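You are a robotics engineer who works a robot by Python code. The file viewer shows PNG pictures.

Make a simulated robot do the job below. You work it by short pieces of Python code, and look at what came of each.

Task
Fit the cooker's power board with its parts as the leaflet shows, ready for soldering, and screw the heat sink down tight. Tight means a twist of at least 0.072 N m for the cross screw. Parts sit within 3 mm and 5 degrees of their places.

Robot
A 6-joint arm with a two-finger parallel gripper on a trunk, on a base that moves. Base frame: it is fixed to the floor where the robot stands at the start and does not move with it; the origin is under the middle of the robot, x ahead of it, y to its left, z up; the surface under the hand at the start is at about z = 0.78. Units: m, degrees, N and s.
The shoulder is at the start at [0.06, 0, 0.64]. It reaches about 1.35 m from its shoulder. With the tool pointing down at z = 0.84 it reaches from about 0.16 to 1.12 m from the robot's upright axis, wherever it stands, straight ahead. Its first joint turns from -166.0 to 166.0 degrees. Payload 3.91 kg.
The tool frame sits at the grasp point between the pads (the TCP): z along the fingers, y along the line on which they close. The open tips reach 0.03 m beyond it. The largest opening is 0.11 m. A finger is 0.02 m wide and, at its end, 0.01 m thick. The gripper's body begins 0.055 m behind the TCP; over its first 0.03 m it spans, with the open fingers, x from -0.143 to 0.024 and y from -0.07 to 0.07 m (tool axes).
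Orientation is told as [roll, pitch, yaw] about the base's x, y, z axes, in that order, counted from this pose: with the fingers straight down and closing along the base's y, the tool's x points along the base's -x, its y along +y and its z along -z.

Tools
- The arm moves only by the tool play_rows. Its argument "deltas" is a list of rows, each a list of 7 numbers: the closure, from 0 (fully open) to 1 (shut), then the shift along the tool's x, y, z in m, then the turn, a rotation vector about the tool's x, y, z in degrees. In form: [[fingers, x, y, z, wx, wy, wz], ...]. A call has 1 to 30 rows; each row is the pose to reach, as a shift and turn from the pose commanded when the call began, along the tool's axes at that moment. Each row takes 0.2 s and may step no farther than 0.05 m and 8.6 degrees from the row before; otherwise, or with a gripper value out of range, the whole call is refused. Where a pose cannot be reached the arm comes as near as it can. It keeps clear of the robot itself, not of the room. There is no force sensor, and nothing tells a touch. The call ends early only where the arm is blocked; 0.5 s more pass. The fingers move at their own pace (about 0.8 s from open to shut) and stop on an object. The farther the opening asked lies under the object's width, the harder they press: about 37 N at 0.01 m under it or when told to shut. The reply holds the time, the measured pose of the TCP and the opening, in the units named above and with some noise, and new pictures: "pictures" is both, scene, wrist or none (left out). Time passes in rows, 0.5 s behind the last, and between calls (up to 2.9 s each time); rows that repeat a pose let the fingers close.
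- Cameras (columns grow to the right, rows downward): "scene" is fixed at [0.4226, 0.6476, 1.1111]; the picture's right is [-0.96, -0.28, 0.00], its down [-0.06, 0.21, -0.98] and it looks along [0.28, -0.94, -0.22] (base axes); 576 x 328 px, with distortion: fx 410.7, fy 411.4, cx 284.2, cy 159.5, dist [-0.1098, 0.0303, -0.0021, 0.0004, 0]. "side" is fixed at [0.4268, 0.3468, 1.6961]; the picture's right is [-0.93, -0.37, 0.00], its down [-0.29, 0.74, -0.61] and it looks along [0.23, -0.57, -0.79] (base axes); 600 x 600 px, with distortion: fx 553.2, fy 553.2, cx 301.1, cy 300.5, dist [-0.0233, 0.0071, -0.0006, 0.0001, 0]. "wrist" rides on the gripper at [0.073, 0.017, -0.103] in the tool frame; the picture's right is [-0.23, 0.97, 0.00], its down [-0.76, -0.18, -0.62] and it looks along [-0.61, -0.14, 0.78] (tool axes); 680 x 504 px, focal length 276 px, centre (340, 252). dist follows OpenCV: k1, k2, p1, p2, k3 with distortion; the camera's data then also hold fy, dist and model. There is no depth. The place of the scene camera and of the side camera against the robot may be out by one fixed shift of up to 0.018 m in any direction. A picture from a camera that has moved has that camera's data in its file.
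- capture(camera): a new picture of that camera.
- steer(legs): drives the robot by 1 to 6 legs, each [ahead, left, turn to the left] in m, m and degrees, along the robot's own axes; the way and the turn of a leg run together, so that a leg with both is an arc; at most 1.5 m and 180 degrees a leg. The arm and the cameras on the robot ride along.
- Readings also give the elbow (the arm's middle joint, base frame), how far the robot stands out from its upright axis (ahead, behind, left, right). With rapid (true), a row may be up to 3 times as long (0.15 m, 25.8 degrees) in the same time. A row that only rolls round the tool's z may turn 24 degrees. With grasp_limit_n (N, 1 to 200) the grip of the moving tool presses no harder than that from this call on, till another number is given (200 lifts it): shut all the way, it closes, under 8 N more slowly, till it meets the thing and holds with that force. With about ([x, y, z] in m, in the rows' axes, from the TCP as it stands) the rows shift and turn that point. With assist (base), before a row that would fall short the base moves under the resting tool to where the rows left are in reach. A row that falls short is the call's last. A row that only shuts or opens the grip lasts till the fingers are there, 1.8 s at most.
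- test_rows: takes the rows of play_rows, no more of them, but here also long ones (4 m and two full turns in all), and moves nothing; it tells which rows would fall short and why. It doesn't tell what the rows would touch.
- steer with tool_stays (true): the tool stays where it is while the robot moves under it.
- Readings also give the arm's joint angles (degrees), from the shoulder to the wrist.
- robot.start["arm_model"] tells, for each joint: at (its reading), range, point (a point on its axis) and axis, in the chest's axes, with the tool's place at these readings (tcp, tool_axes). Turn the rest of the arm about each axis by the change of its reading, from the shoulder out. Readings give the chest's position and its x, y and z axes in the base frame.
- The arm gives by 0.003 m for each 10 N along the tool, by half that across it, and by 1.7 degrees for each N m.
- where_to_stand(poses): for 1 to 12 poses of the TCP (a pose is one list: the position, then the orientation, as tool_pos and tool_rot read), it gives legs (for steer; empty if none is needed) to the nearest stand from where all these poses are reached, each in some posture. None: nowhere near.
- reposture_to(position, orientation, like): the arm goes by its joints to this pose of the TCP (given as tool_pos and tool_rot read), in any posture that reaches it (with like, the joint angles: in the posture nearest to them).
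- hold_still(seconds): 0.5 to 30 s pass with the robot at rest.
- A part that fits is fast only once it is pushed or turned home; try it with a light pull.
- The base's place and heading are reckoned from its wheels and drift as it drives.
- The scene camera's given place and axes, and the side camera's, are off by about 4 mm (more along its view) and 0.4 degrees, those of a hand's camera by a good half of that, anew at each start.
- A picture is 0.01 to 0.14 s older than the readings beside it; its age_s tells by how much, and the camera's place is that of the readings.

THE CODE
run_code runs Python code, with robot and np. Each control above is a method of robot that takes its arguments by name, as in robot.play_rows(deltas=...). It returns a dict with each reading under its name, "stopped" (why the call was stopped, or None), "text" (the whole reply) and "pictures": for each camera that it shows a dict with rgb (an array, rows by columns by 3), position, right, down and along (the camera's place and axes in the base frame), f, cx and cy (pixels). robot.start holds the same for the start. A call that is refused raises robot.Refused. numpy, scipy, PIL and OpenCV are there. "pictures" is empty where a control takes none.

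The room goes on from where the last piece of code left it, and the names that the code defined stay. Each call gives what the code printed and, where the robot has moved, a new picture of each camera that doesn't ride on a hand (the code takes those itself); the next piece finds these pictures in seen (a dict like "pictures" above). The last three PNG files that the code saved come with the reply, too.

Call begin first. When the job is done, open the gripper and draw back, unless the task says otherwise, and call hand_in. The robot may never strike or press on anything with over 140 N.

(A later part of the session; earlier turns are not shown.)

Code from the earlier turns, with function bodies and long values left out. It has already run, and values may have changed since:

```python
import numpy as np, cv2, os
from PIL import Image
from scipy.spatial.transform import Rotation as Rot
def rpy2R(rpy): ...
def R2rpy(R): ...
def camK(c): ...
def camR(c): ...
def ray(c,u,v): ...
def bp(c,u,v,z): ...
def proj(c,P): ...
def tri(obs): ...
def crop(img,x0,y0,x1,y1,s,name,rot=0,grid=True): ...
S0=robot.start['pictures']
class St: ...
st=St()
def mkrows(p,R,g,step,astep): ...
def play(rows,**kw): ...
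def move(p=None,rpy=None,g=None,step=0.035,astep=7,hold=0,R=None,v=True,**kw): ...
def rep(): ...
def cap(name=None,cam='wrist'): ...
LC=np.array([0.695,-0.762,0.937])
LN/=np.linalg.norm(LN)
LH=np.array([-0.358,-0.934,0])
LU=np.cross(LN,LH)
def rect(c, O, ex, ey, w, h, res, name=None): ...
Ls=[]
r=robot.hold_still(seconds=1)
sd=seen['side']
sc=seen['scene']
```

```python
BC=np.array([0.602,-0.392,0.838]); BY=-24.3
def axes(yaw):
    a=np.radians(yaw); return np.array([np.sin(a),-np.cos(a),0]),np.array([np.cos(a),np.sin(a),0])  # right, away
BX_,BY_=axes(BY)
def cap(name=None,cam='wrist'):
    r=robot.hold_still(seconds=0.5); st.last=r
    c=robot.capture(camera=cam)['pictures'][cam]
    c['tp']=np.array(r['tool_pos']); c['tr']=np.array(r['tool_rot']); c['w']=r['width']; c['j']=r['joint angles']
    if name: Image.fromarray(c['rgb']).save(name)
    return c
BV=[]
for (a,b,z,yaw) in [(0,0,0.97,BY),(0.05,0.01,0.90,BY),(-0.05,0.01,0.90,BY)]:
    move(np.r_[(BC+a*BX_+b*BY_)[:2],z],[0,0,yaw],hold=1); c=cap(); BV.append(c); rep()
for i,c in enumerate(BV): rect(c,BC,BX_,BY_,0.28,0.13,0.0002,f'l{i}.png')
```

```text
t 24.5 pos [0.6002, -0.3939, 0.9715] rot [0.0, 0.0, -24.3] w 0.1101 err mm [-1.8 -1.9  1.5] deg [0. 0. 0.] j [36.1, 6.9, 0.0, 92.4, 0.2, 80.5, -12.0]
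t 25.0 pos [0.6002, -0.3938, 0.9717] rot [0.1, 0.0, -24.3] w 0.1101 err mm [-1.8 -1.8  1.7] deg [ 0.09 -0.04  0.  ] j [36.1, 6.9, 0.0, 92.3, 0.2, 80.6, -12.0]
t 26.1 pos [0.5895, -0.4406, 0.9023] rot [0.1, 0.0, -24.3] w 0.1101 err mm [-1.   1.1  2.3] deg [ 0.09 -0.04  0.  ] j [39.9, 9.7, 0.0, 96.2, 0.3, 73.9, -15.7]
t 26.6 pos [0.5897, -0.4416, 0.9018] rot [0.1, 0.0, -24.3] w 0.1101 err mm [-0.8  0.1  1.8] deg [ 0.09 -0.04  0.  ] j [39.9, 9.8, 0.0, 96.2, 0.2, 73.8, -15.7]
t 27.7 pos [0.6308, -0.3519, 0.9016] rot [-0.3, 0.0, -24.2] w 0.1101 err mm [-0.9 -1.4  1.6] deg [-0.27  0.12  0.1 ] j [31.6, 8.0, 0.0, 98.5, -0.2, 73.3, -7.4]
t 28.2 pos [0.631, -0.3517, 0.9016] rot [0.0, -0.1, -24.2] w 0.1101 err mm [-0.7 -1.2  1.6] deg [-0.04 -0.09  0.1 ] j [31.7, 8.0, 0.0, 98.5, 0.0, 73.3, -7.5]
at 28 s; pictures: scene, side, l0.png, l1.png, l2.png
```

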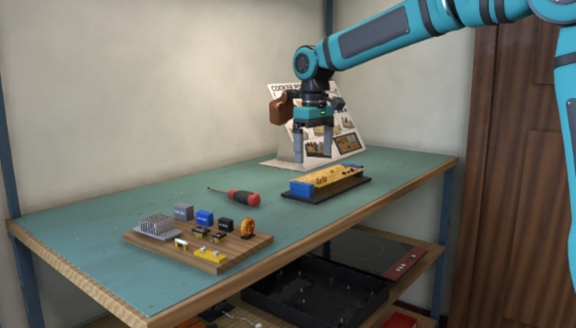

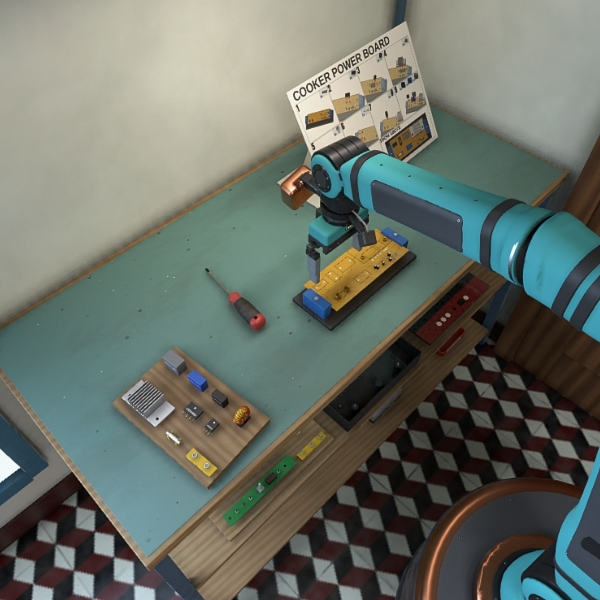

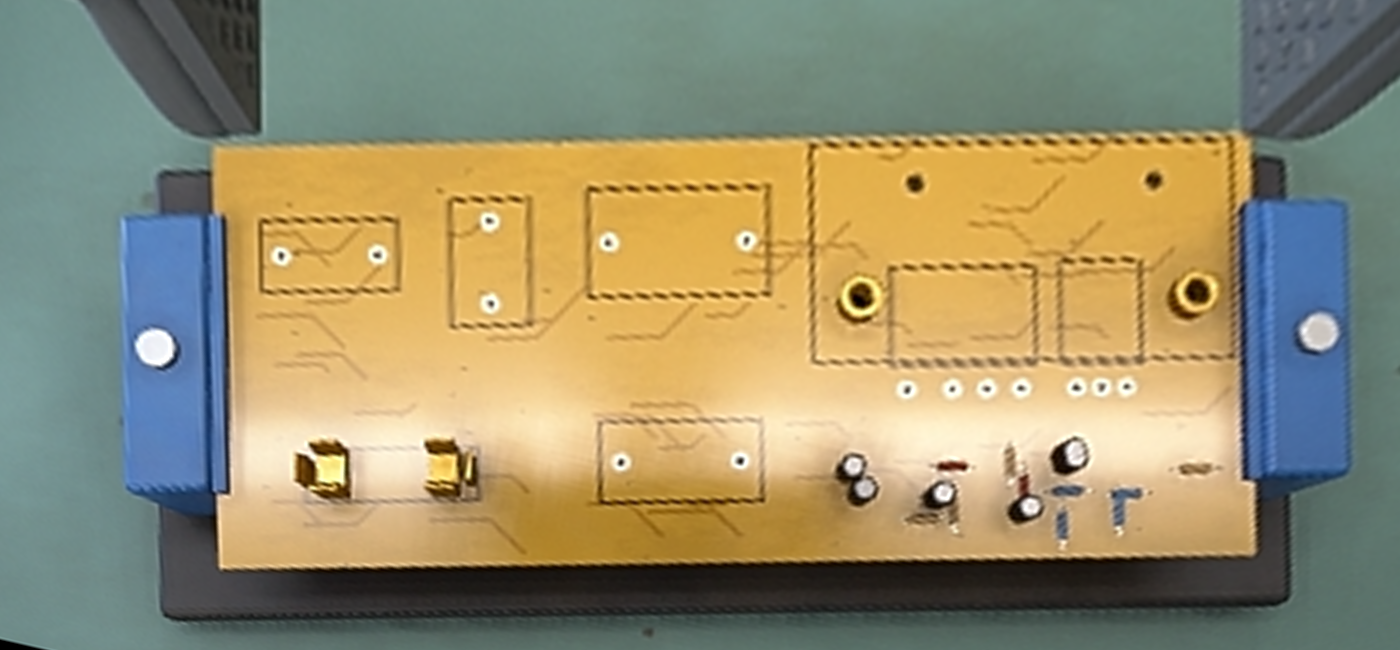

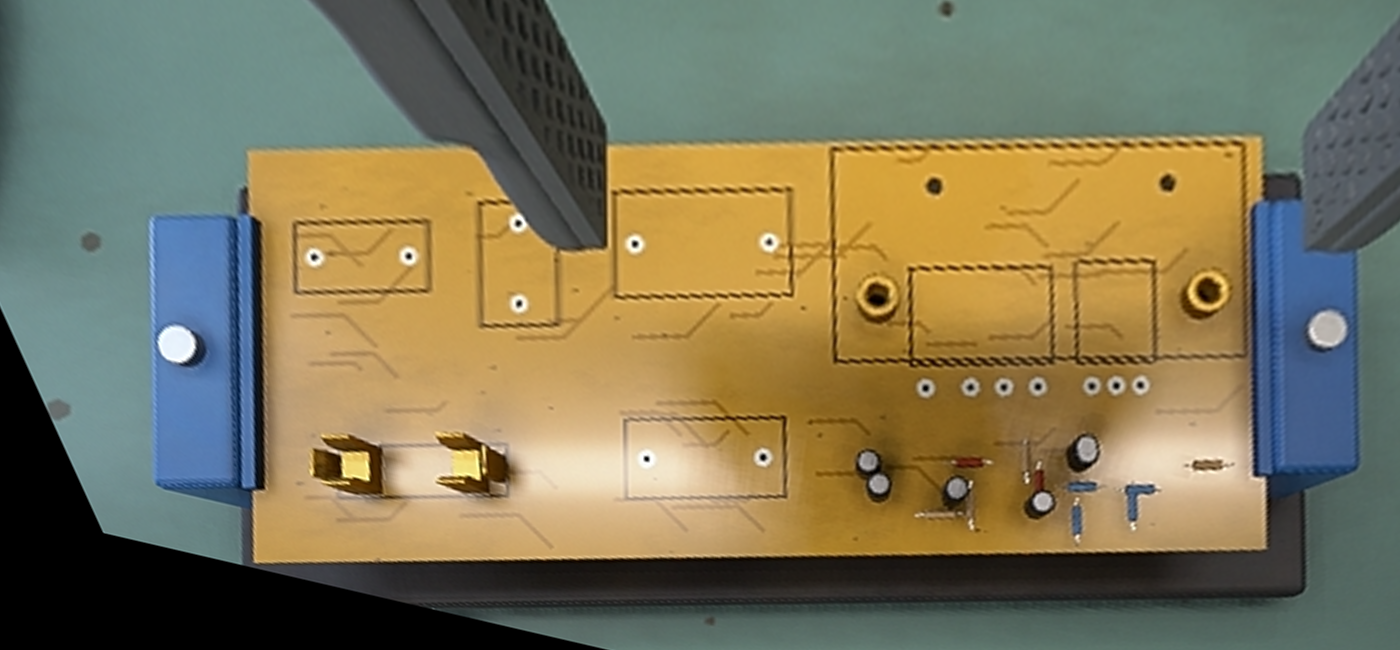

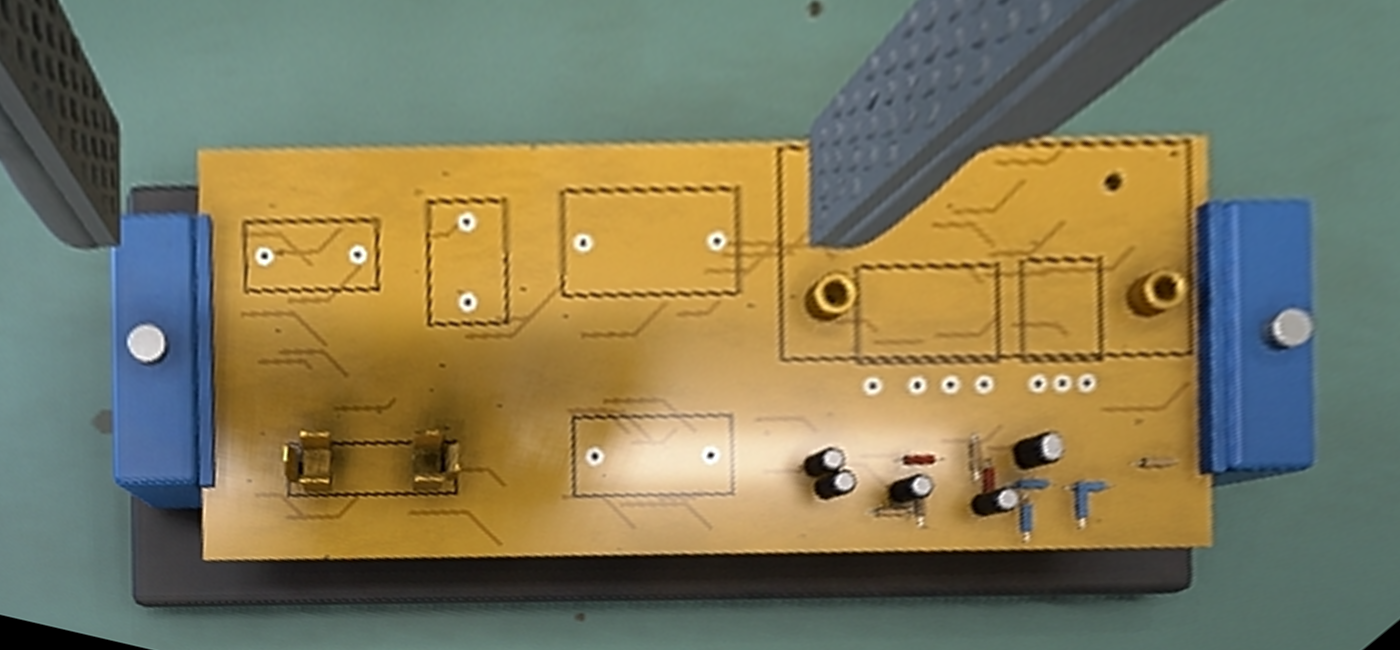

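```python
BC[2]=0.819
def tv(a,b,z,rpy,lst=BV,C=None):
    C=BC if C is None else C
    move(np.r_[(C+a*BX_+b*BY_)[:2],z],rpy,hold=1,v=False); c=cap(); lst.append(c); rep(); return c
tv(-0.03,0.0,0.91,[0,0,BY+45])
tv(-0.04,0.0,0.91,[0,0,BY+90])
tv(0.05,0.0,0.91,[0,0,BY+90])
tv(0.0,0.0,0.93,[0,0,BY+130])
tv(0.0,0.02,0.93,[0,20,BY])
tv(0.0,0.0,0.92,[0,0,BY-45])
tv(0.03,0.0,0.91,[0,0,BY-90])
tv(-0.05,0.0,0.91,[0,0,BY-90])
tv(0.0,0.0,0.93,[0,0,BY-135])
ims=[rect(c,BC,BX_,BY_,0.28,0.11,0.0005) for c in BV]
Image.fromarray(np.vstack([np.hstack(ims[i:i+3]) for i in range(0,12,3)])).save('a.png')
```

```text
t 30.7 pos [0.6143, -0.3665, 0.9116] rot [0.2, 0.2, 20.8] w 0.1101 err mm [-0.  -1.8  1.6] deg [0.12 0.26 0.1 ] j [33.4, 7.3, 0.0, 98.3, -0.1, 74.6, -54.1]
t 33.2 pos [0.618, -0.3566, 0.9127] rot [0.0, 0.2, 65.7] w 0.1101 err mm [-0.5 -1.1  2.7] deg [-0.18  0.08 -0.  ] j [32.6, 7.1, 0.0, 98.5, 0.0, 74.2, -98.2]
t 34.8 pos [0.5811, -0.4375, 0.9132] rot [0.0, 0.1, 65.6] w 0.1101 err mm [-0.3  0.1  3.2] deg [-0.09  0.04 -0.1 ] j [40.0, 8.7, 0.0, 96.3, 0.0, 74.8, -105.6]
t 37.0 pos [0.6, -0.3918, 0.9322] rot [0.3, 0.0, 105.6] w 0.1101 err mm [-2.   0.2  2.2] deg [-0.08  0.29 -0.1 ] j [35.9, 7.4, 0.0, 96.0, -0.1, 76.5, -141.6]
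t 41.8 pos [0.6197, -0.3998, 0.9319] rot [-0.2, 20.1, -24.5] w 0.1101 err mm [-0.5  0.4  1.9] deg [-0.13  0.17 -0.13] j [34.6, 16.0, 0.0, 86.1, -3.6, 97.5, -10.0]
t 44.4 pos [0.6007, -0.3929, 0.9228] rot [0.1, 0.1, -69.3] w 0.1101 err mm [-1.3 -0.9  2.8] deg [ 0.13 -0.06 -0.  ] j [36.1, 7.5, 0.0, 97.0, 0.2, 75.4, 33.1]
t 46.8 pos [0.5877, -0.4193, 0.9111] rot [0.0, 0.3, -114.3] w 0.1101 err mm [-2.   0.   1.1] deg [ 0.27 -0.12  0.  ] j [38.6, 8.2, 0.0, 97.1, 0.2, 74.6, 75.6]
t 48.7 pos [0.6214, -0.3477, 0.9125] rot [0.0, 0.3, -114.3] w 0.1101 err mm [-1.2 -1.3  2.5] deg [ 0.27 -0.12  0.  ] j [31.8, 7.0, 0.0, 98.7, 0.2, 74.2, 82.3]
t 51.2 pos [0.5997, -0.3939, 0.9335] rot [-0.1, 0.1, -159.1] w 0.1101 err mm [-2.3 -1.9  3.5] deg [ 0.13 -0.06  0.2 ] j [36.2, 7.3, 0.0, 96.0, 0.2, 76.5, 122.9]
at 51 s; pictures: scene, side, a.png
```

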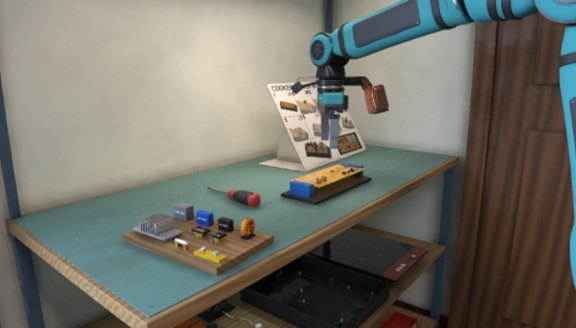

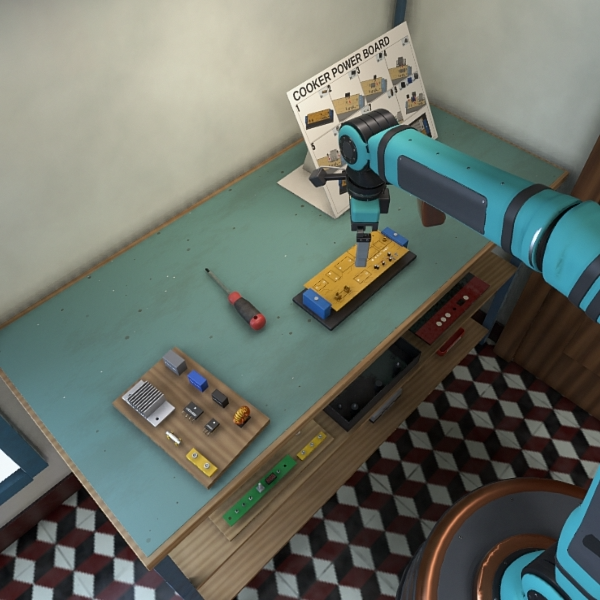

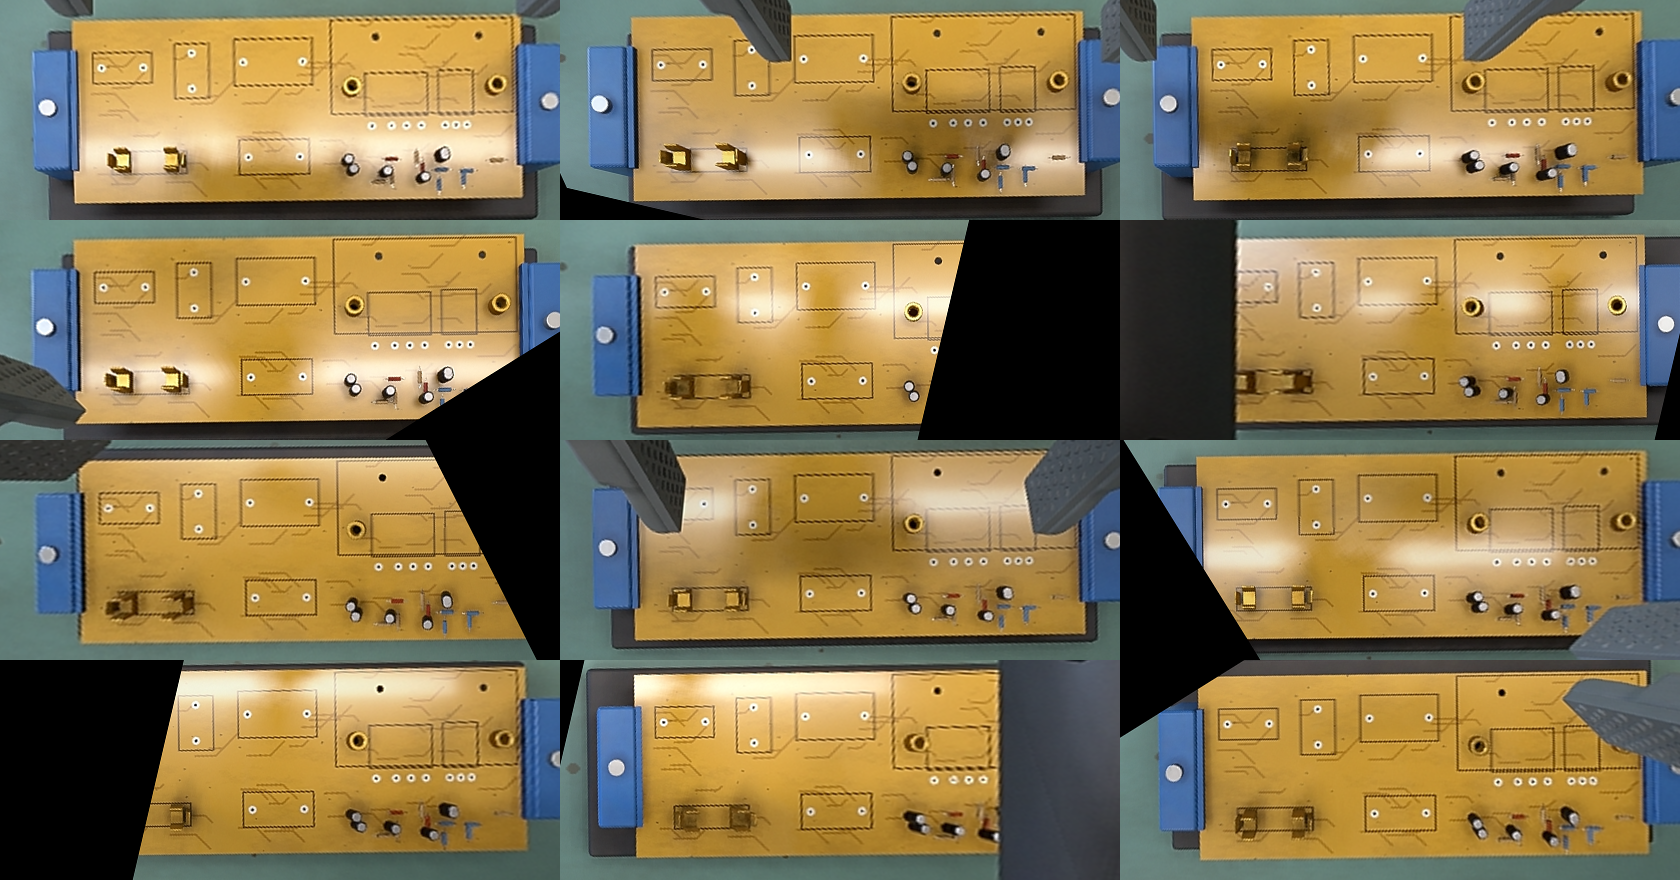

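```python
from scipy.optimize import least_squares
# approx hole coordinates in the 0.5mm/px rectified view 0
hp={'k1':(101,68),'k2':(143,67.5),'c1':(191.5,53.5),'c2':(192,88.5),'g1':(243,62.5),'g2':(302.5,61.5),'b1':(248.5,157.5),'b2':(300,156.5),
 'r1':(372,126),'r2':(392,125.5),'r3':(406.5,125.5),'r4':(421,125.3),'t1':(445,125),'t2':(456,125),'t3':(467,124.7),'p1':(375.5,36.5),'p2':(479,35.5)}
H0={k:BC+BX_*(u+.5-280)*5e-4-BY_*(v+.5-110)*5e-4 for k,(u,v) in hp.items()}
def ringT(res,dark=False):
    n=int(0.0028/res); y,x=np.mgrid[-n:n+1,-n:n+1]*res; r=np.hypot(x,y)
    if dark: T=np.where(r<0.0017,0,1.)
    else: T=np.where(r<0.0009,0,np.where(r<0.0021,1,0.35))
    return cv2.GaussianBlur(T.astype(np.float32),(0,0),0.0004/res)
def findhole(c,P,dark=False,win=0.003):
    res=1e-4; w=2*(win+0.0028)+res/2
    a=rect(c,P,BX_,BY_,w,w,res).astype(np.float32)
    if (a.sum(2)==0).mean()>0.02: return None,0
    g=a[...,1] if dark else (a[...,2]*0.6+a[...,1]*0.4)
    T=ringT(res,dark); m=cv2.matchTemplate(g,T,cv2.TM_CCOEFF_NORMED)
    _,s,_,(x,y)=cv2.minMaxLoc(m); n=T.shape[0]//2
    Q=P+BX_*(x+n+.5-a.shape[1]/2)*res-BY_*(y+n+.5-a.shape[0]/2)*res
    return Q,s
obs=[]
for i,c in enumerate(BV):
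    ds=[]
    for k in ['g1','g2','b1','b2','c1','c2']:
        Q,s=findhole(c,H0[k],win=0.006)
        if s>0.6: ds.append(Q-H0[k])
    d=np.median(ds,0); n=0
    for k in H0:
        Q,s=findhole(c,H0[k]+d,dark=k[0]=='p',win=0.002)
        if s>0.7: obs.append((i,k,proj(c,Q)[0])); n+=1
    print(i,np.round(d*1e3,1),n)
def corr(c,x):
    Rc=camR(c); d=dict(c)
    d['position']=np.array(c['position'])+Rc.T@x[:3]
    R2=(Rc.T@Rot.from_rotvec(x[3:6]).as_matrix()).T
    d['right'],d['down'],d['along']=R2
    if len(x)>6: d['f']=c['f']*(1+x[6])
    return d
keys=list(H0)
def resid(x,nf):
    cs=[corr(c,x[:nf]) for c in BV]; P=x[nf:].reshape(-1,3)
    return np.concatenate([proj(cs[i],P[keys.index(k)])[0]-uv for i,k,uv in obs])
for nf in (6,7):
    s=least_squares(resid,np.r_[np.zeros(nf),np.concatenate([H0[k] for k in keys])],args=(nf,),loss='soft_l1',f_scale=0.5,x_scale=1e-3)
    print(nf,s.x[:3]*1e3,np.degrees(s.x[3:6]),s.x[6:nf],'rms',np.sqrt(np.mean(s.fun**2)))
    rr=s.fun.reshape(-1,2)
    for i in range(len(BV)):
        m=[j for j,o in enumerate(obs) if o[0]==i]; print(i,np.round(rr[m].mean(0),2),np.round(rr[m].std(0),2),end='; ')
    print()
    if nf==6: HE=s.x[:6].copy(); H={k:s.x[6:].reshape(-1,3)[j] for j,k in enumerate(keys)}
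for k in H: print(k,H[k],np.round([(H[k]-BC)@BX_*1e3,(H[k]-BC)@BY_*1e3],2))
```

```text
0 [0.4 0.1 0. ] 17
1 [ 1.6 -0.7  0. ] 17
2 [ 1.9 -0.5  0. ] 16
3 [-0.  -1.1  0. ] 17
4 [-2.1 -0.4  0. ] 9
5 [-0.3 -2.1  0. ] 16
6 [-1.3 -2.8  0. ] 16
7 [ 1.8 -1.2  0. ] 14
8 [ 1.1 -2.8  0. ] 17
9 [ 3.  -3.4  0. ] 15
10 [ 2.5 -2.1  0. ] 13
11 [ 0.8 -3.5  0. ] 16
6 [-2.6593 -3.9374  1.4225] [-0.6699  0.3344 -0.1733] [] rms 0.7715395076752048
0 [-0.37  0.71] [0.2 0.1]; 1 [-0.01  0.37] [0.32 0.21]; 2 [-0.83 -0.59] [0.34 0.16]; 3 [0.72 0.23] [0.33 0.23]; 4 [-1.91 -0.02] [0.54 0.28]; 5 [ 0.74 -0.22] [0.23 0.16]; 6 [-0.17 -0.1 ] [0.24 0.28]; 7 [ 0.27 -0.08] [0.08 0.12]; 8 [ 1.54 -1.36] [0.43 0.21]; 9 [-1.14  0.42] [0.22 0.16]; 10 [-0.31  0.76] [0.13 0.61]; 11 [ 0.35 -0.42] [0.23 0.2 ]; 
7 [-2.646  -3.897   1.7243] [-0.6745  0.3311 -0.174 ] [-0.0021] rms 0.7717543706520023
0 [-0.35  0.76] [0.16 0.11]; 1 [-0.02  0.37] [0.33 0.21]; 2 [-0.79 -0.58] [0.32 0.16]; 3 [0.71 0.22] [0.35 0.21]; 4 [-1.91 -0.02] [0.55 0.31]; 5 [ 0.74 -0.23] [0.23 0.17]; 6 [-0.17 -0.1 ] [0.24 0.3 ]; 7 [ 0.28 -0.09] [0.09 0.12]; 8 [ 1.56 -1.35] [0.42 0.22]; 9 [-1.14  0.41] [0.22 0.16]; 10 [-0.32  0.75] [0.14 0.61]; 11 [ 0.33 -0.41] [0.22 0.19]; 
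k1 [ 0.6576 -0.321   0.8165] [-87.6  21.4]
k2 [ 0.6494 -0.3402  0.8163] [-66.74  21.91]
c1 [ 0.6465 -0.3653  0.816 ] [-42.66  29.53]
c2 [ 0.63   -0.3582  0.8158] [-42.32  11.59]
g1 [ 0.6317 -0.3871  0.8158] [-16.66  25.04]
g2 [ 0.6199 -0.4146  0.8159] [13.28 25.58]
b1 [ 0.5868 -0.3701  0.8156] [-13.73 -22.88]
b2 [ 0.5766 -0.3939  0.8157] [ 12.19 -22.4 ]
r1 [ 0.576  -0.4334  0.816 ] [48.41 -6.68]
r2 [ 0.5721 -0.4425  0.816 ] [58.33 -6.44]
r3 [ 0.5691 -0.4493  0.8162] [65.77 -6.36]
r4 [ 0.5662 -0.4562  0.8162] [73.23 -6.23]
t1 [ 0.5615 -0.4672  0.8163] [85.19 -6.02]
t2 [ 0.5593 -0.4721  0.8164] [90.58 -5.96]
t3 [ 0.5572 -0.477   0.8165] [95.91 -5.87]
p1 [ 0.6161 -0.4531  0.8161] [49.88 38.04]
p2 [ 0.5958 -0.501   0.8164] [101.84  39.2 ]
at 51 s; pictures: none, as the robot has not moved
```

```python
w0c=corr(S0['wrist'],HE)
for uv in [(360,144),(346,276),(473,153),(382,178),(373,208),(368,238),(364,265),(408,198),(402,223),(437,220),(417,258),(262,232),(253,303)]:
    print(uv,bp(w0c,*uv,0.80))
move([0.62,-0.3,1.0],[0,0,-60],v=False)
move([0.70,0.03,0.95],[0,0,-20],hold=1)
c=cap('a.png')
```

```text
(360, 144) [ 0.6357 -0.034   0.8   ]
(346, 276) [ 0.8629 -0.1009  0.8   ]
(473, 153) [0.6802 0.109  0.8   ]
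(382, 178) [ 0.6882 -0.0123  0.8   ]
(373, 208) [ 0.7329 -0.0316  0.8   ]
(368, 238) [ 0.7866 -0.0479  0.8   ]
(364, 265) [ 0.8436 -0.0642  0.8   ]
(408, 198) [0.7277 0.0209 0.8   ]
(402, 223) [0.7696 0.0087 0.8   ]
(437, 220) [0.7762 0.0622 0.8   ]
(417, 258) [0.848 0.028 0.8  ]
(262, 232) [ 0.7369 -0.2119  0.8   ]
(253, 303) [ 0.8948 -0.298   0.8   ]
t 58.7 pos [0.6995, 0.0305, 0.9508] rot [-0.3, 0.0, -20.1] w 0.1101 err mm [-0.5  0.5  0.8] deg [-0.28  0.1  -0.1 ] j [-2.8, 4.5, 0.0, 97.6, -0.3, 77.9, 23.0]
at 59 s; pictures: scene, side, a.png
```

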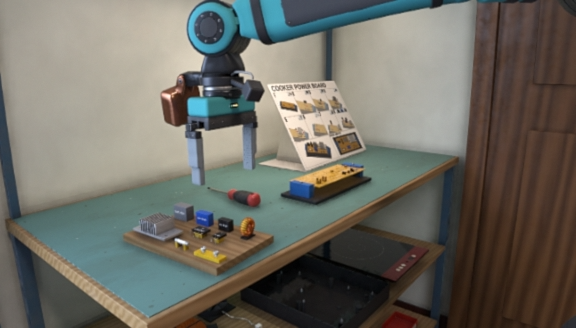

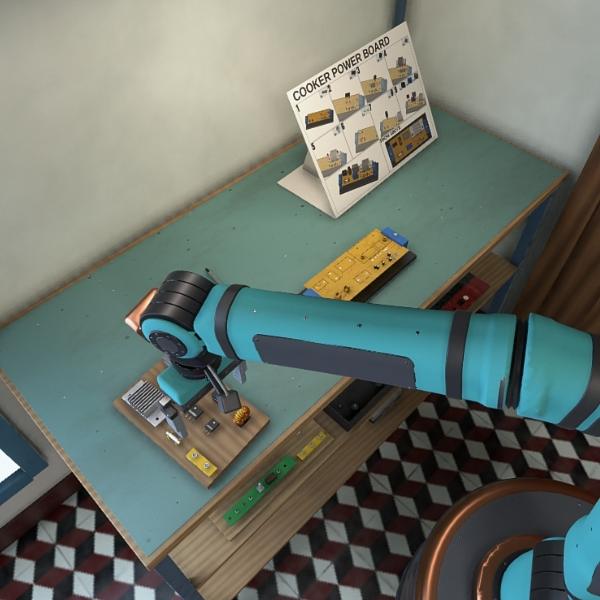

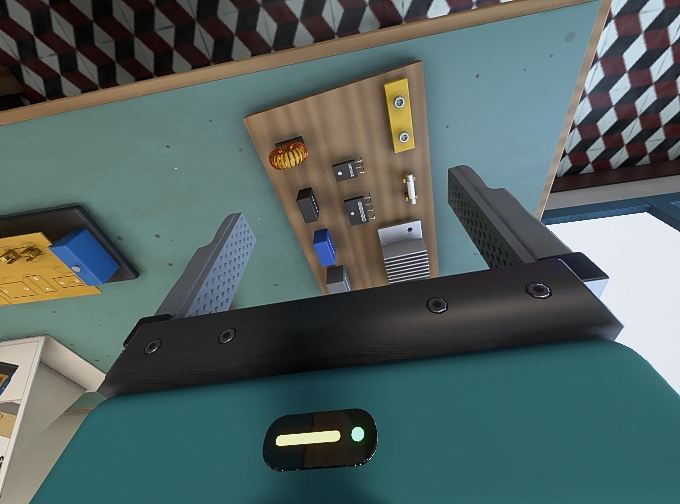

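```python
TY=-106.4; TX_,TY_=axes(TY); TC=np.array([0.77,0.005,0.795])
TV=[c]
def tv2(a,b,z,rpy):
    move(np.r_[(TC+a*TX_+b*TY_)[:2],z],rpy,hold=1,v=False); c=cap(); TV.append(c); rep(); return c
tv2(0,0,0.93,[0,0,TY])
tv2(0.05,-0.01,0.885,[0,0,TY])
tv2(-0.05,-0.01,0.885,[0,0,TY])
for i,c in enumerate(TV[1:]): rect(corr(c,HE),TC,TX_,TY_,0.27,0.19,0.0002,f'l{i}.png')
```

```text
t 62.7 pos [0.7707, 0.0058, 0.9303] rot [-0.1, 0.0, -106.5] w 0.1101 err mm [0.7 0.8 0.3] deg [ 0.03  0.1  -0.1 ] j [-0.3, 11.3, 0.0, 91.2, 0.1, 77.5, 106.8]
t 64.2 pos [0.7249, 0.0277, 0.8887] rot [-0.1, 0.0, -106.5] w 0.1101 err mm [ 0.  -1.   3.7] deg [ 0.03  0.1  -0.1 ] j [-2.3, 7.9, 0.0, 100.1, 0.1, 71.9, 108.8]
t 65.8 pos [0.8208, 0.001, 0.8854] rot [-0.1, 0.0, -106.5] w 0.1101 err mm [0.  0.5 0.4] deg [ 0.03  0.1  -0.1 ] j [0.1, 17.0, 0.0, 88.1, 0.1, 74.8, 106.4]
at 66 s; pictures: scene, side, l0.png, l1.png, l2.png
```

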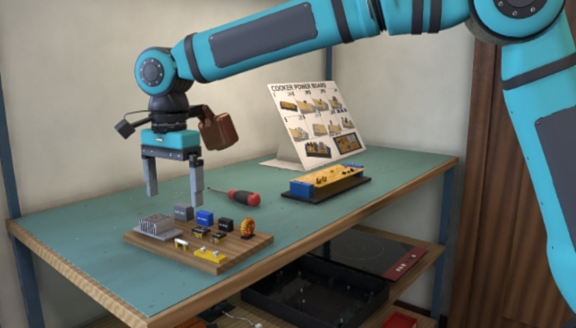

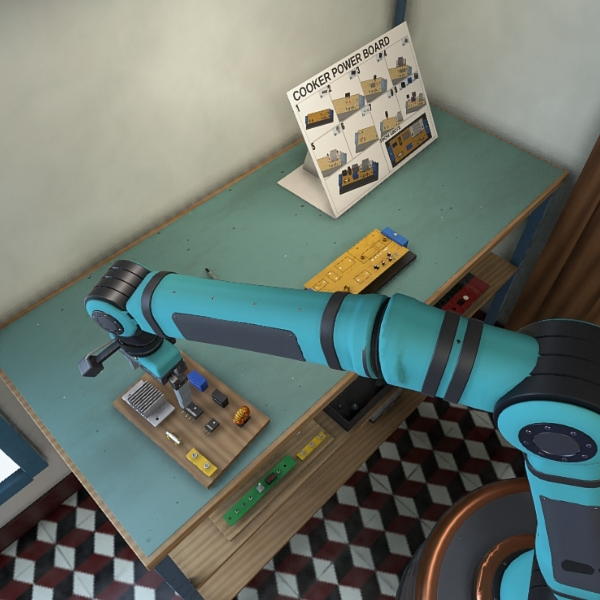

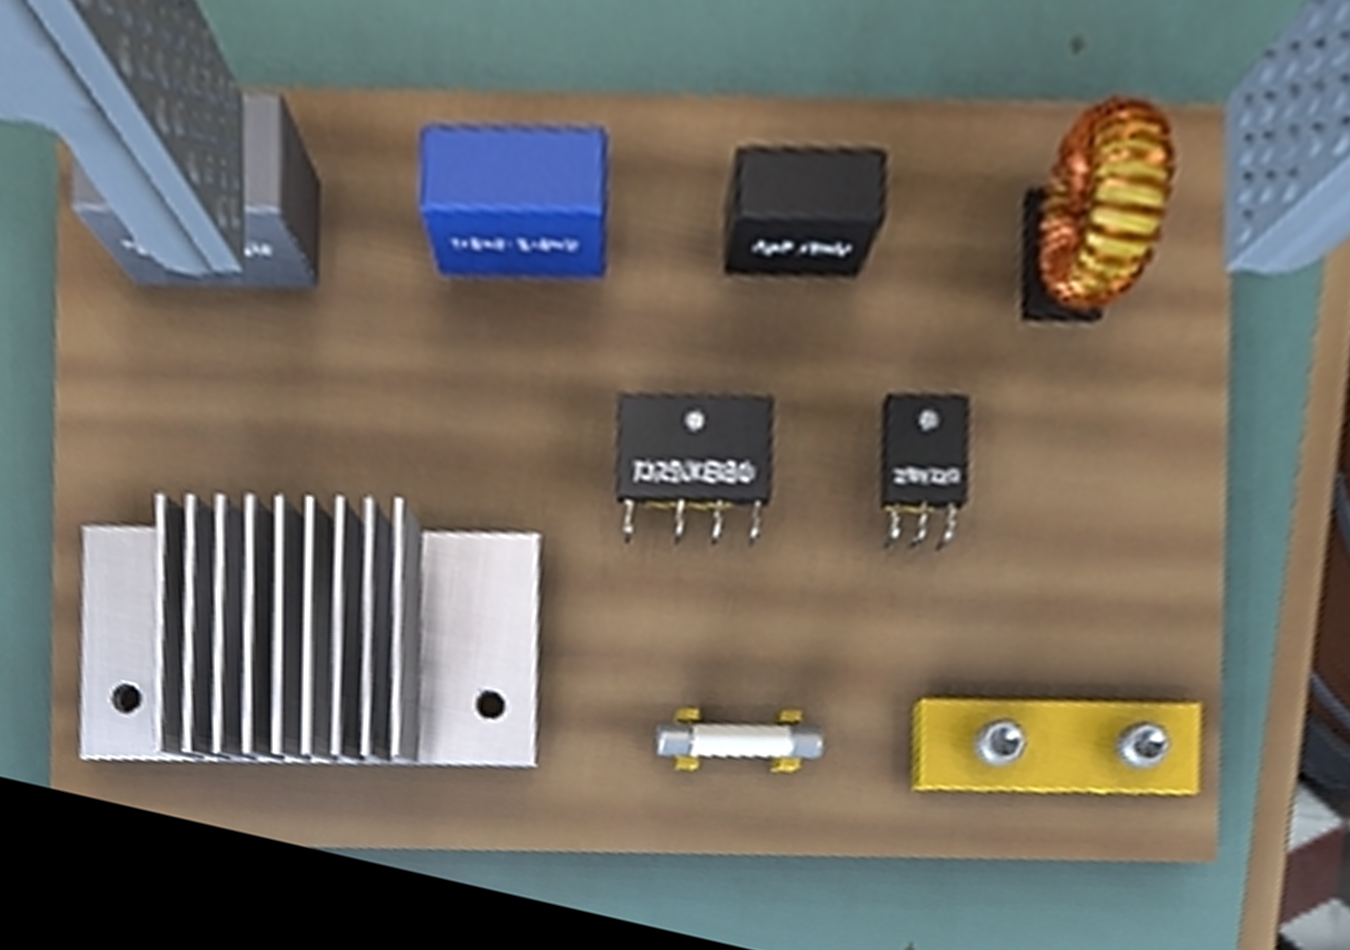

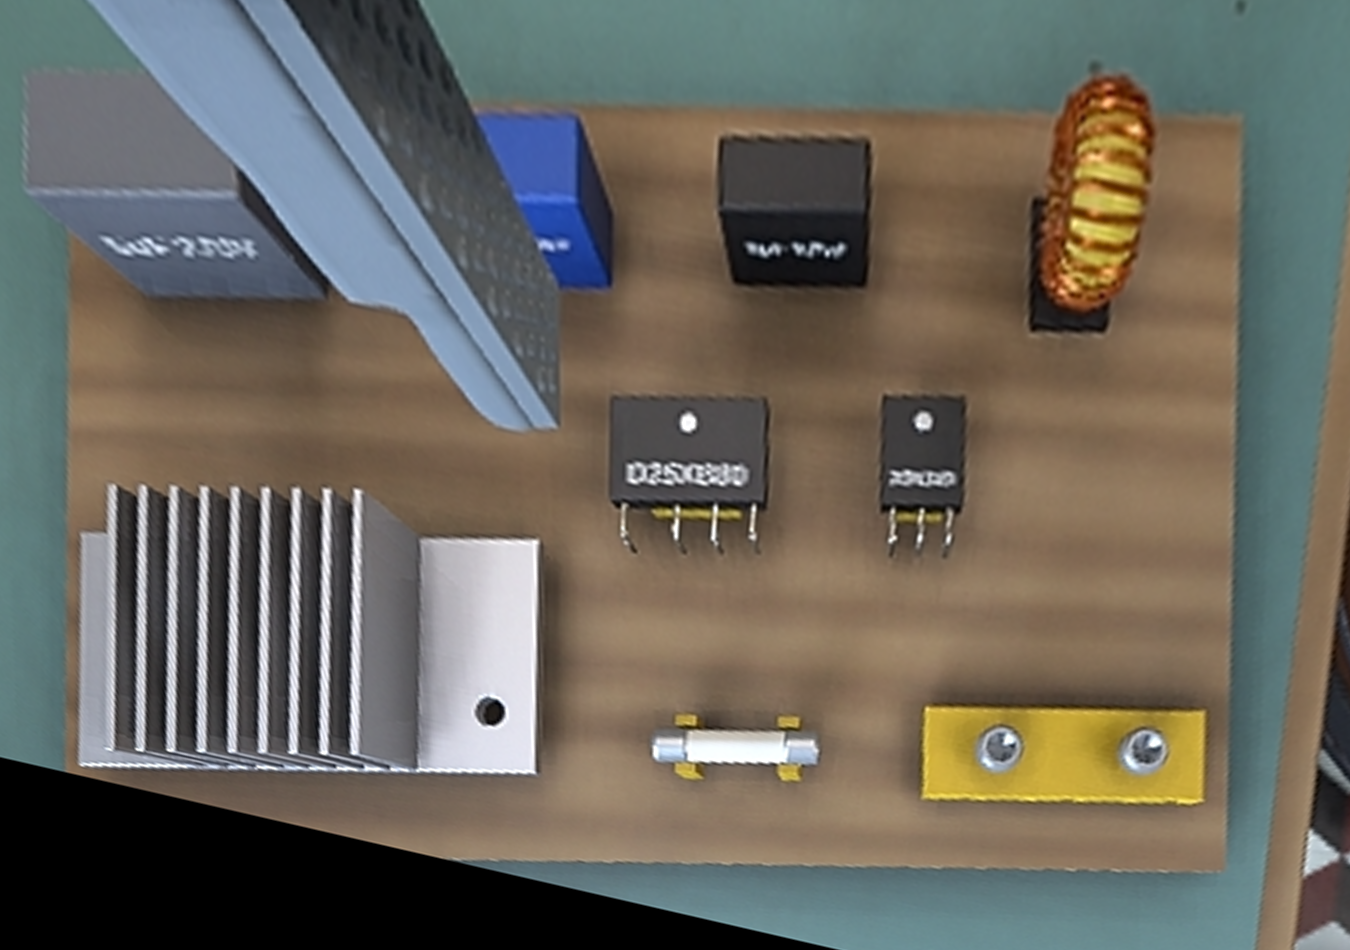

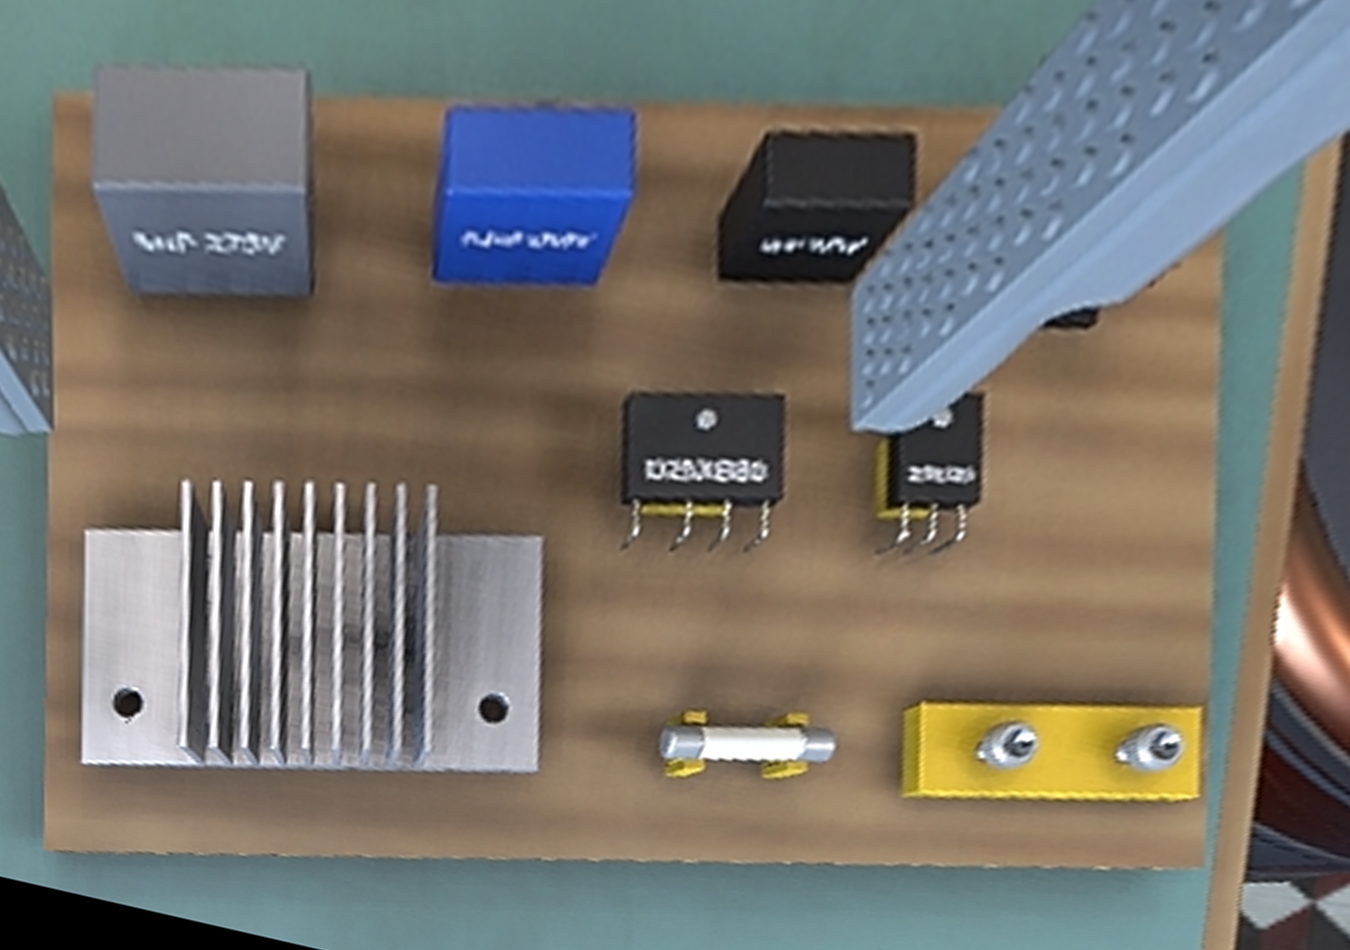

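```python
def rv(c,name,x0=120,y0=0,x1=560,y1=290,s=3):
    crop(c,x0,y0,x1,y1,s,name,rot=2)
c=tv2(-0.04,-0.04,0.875,[0,-45,TY]); rv(c,'l0.png')
c=tv2(0.06,-0.04,0.87,[0,-45,TY]); rv(c,'l1.png')
c=tv2(0.04,0.01,0.875,[0,-45,TY]); rv(c,'l2.png')
```

```text
t 68.2 pos [0.8193, 0.0315, 0.878] rot [0.1, -45.1, -106.5] w 0.1101 err mm [-0.4 -0.6  3. ] deg [-0.12 -0.04 -0.03] j [-12.1, 23.8, 0.0, 85.5, -38.7, 94.7, 123.9]
t 70.1 pos [0.721, 0.0576, 0.8703] rot [0.1, -45.1, -106.5] w 0.1101 err mm [-2.7 -2.7  0.3] deg [-0.12 -0.04 -0.03] j [-15.8, 15.9, 0.0, 97.9, -36.9, 93.3, 129.3]
t 71.5 pos [0.7273, 0.0058, 0.8768] rot [0.0, -45.1, -106.6] w 0.1101 err mm [-1.5 -0.9  1.8] deg [-0.1   0.03 -0.2 ] j [-11.6, 15.0, 0.0, 98.5, -38.7, 91.2, 126.1]
at 72 s; pictures: scene, side, l0.png, l1.png, l2.png
```

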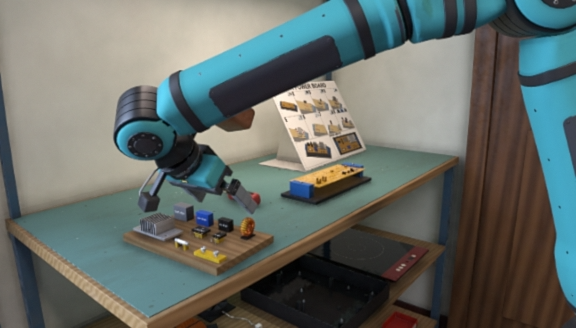

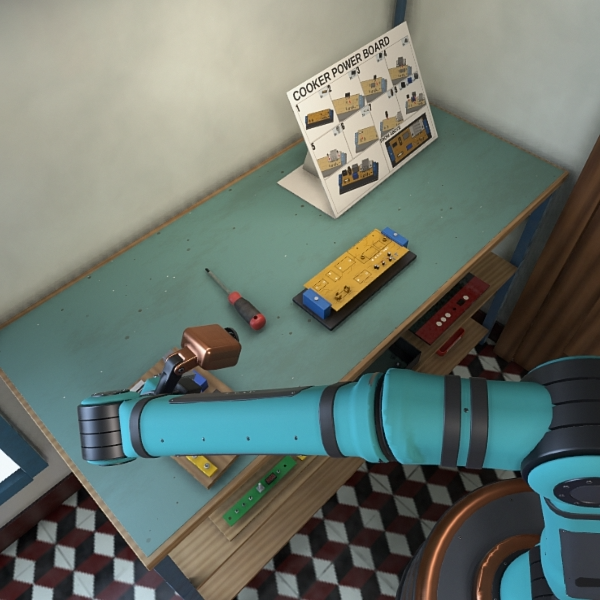

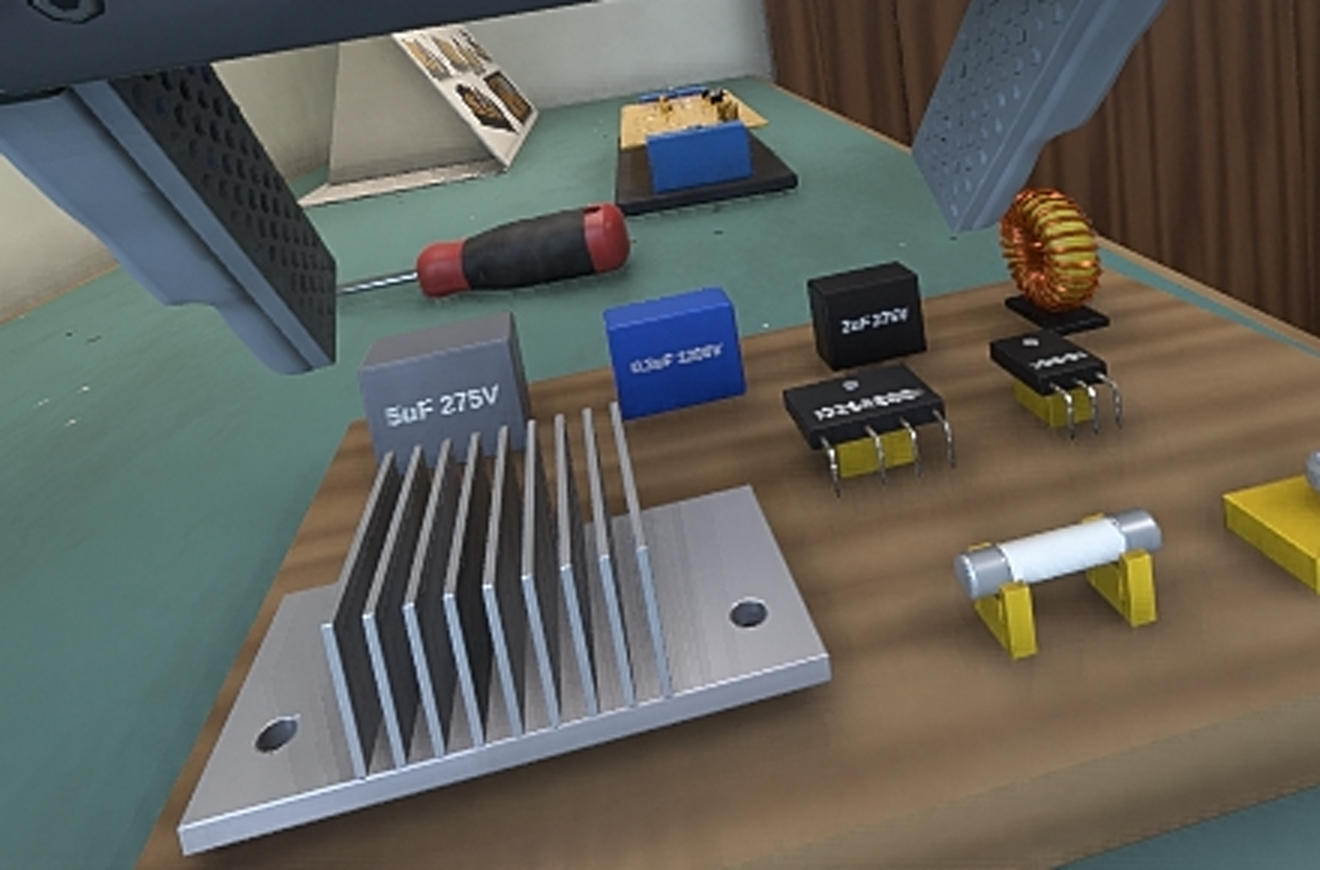

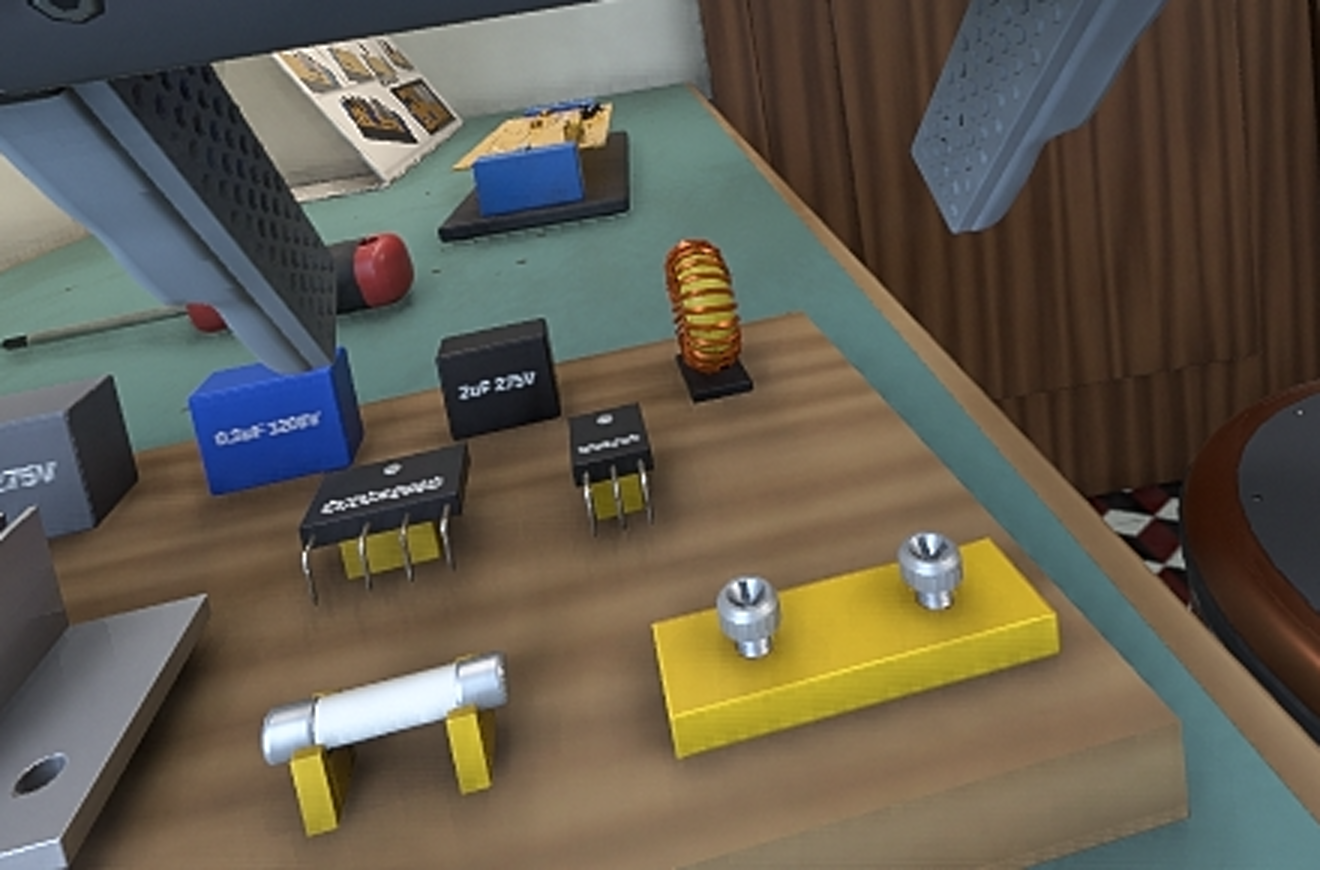

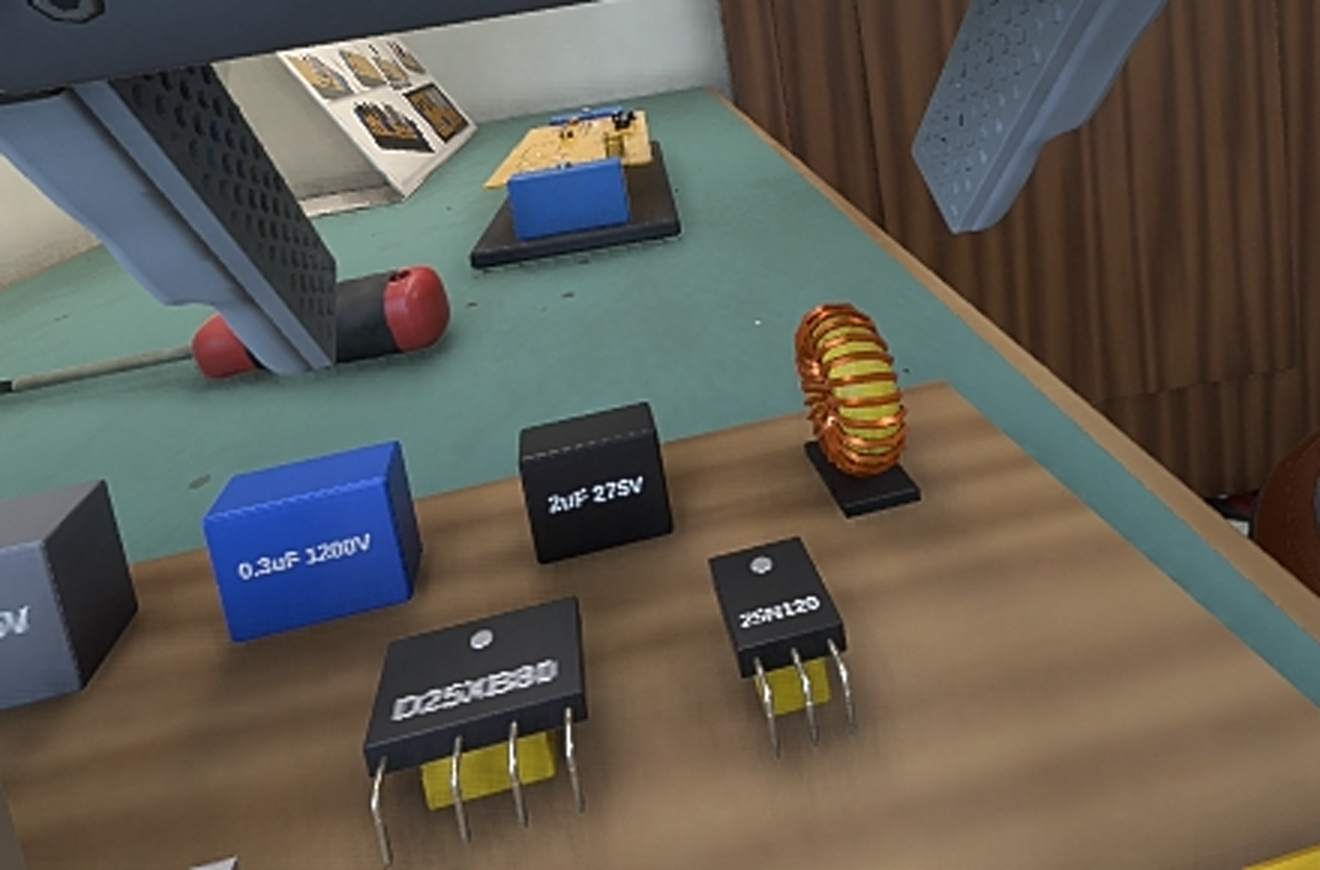

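```python
move([0.74,-0.03,0.97],[0,0,-106],v=False)
move([0.78,-0.22,0.90],[0,0,-116],hold=1)
SV=[cap('a.png')]
move([0.84,-0.24,0.88],[0,0,-116],hold=1)
SV.append(cap())
move([0.74,-0.2,0.88],[0,0,-116],hold=1)
SV.append(cap())
move([0.76,-0.30,0.90],[0,0,-116],hold=1)
FV=[]
for g in [0,0.3,0.55,0.8,1.0]:
    move(g=g,hold=4,v=False,grasp_limit_n=20); c=cap(); FV.append(c); print(g,c['w'])
Image.fromarray(np.vstack([np.hstack([crop(c,200,140,500,300,2.5,None) for c in FV[i:i+2]]) for i in (1,3)])).save('b.png')
```

```text
t 75.9 pos [0.7785, -0.2224, 0.9006] rot [0.1, -0.1, -115.8] w 0.1101 err mm [-1.5 -2.4  0.6] deg [-0.13 -0.05  0.2 ] j [17.1, 15.7, 0.0, 88.5, -0.2, 75.6, 98.8]
t 77.3 pos [0.8364, -0.2402, 0.881] rot [0.0, -0.1, -115.8] w 0.1101 err mm [-3.6 -0.2  1. ] deg [-0.09  0.04  0.2 ] j [17.1, 22.0, 0.0, 81.4, -0.2, 76.3, 98.8]
t 79.1 pos [0.7386, -0.1998, 0.8812] rot [0.2, -0.1, -115.8] w 0.1101 err mm [-1.4  0.2  1.2] deg [-0.18 -0.14  0.2 ] j [16.4, 11.9, 0.0, 95.6, -0.2, 72.1, 99.6]
t 80.8 pos [0.7579, -0.2989, 0.9016] rot [0.0, 0.0, -115.8] w 0.1101 err mm [-2.1  1.1  1.6] deg [0.  0.  0.2] j [23.2, 16.5, 0.0, 87.3, -0.1, 76.0, 92.6]
0 0.1101
0.3 0.0766
0.55 0.0496
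0.8 0.0219
1.0 0.0
at 93 s; pictures: scene, side, a.png, b.png
```

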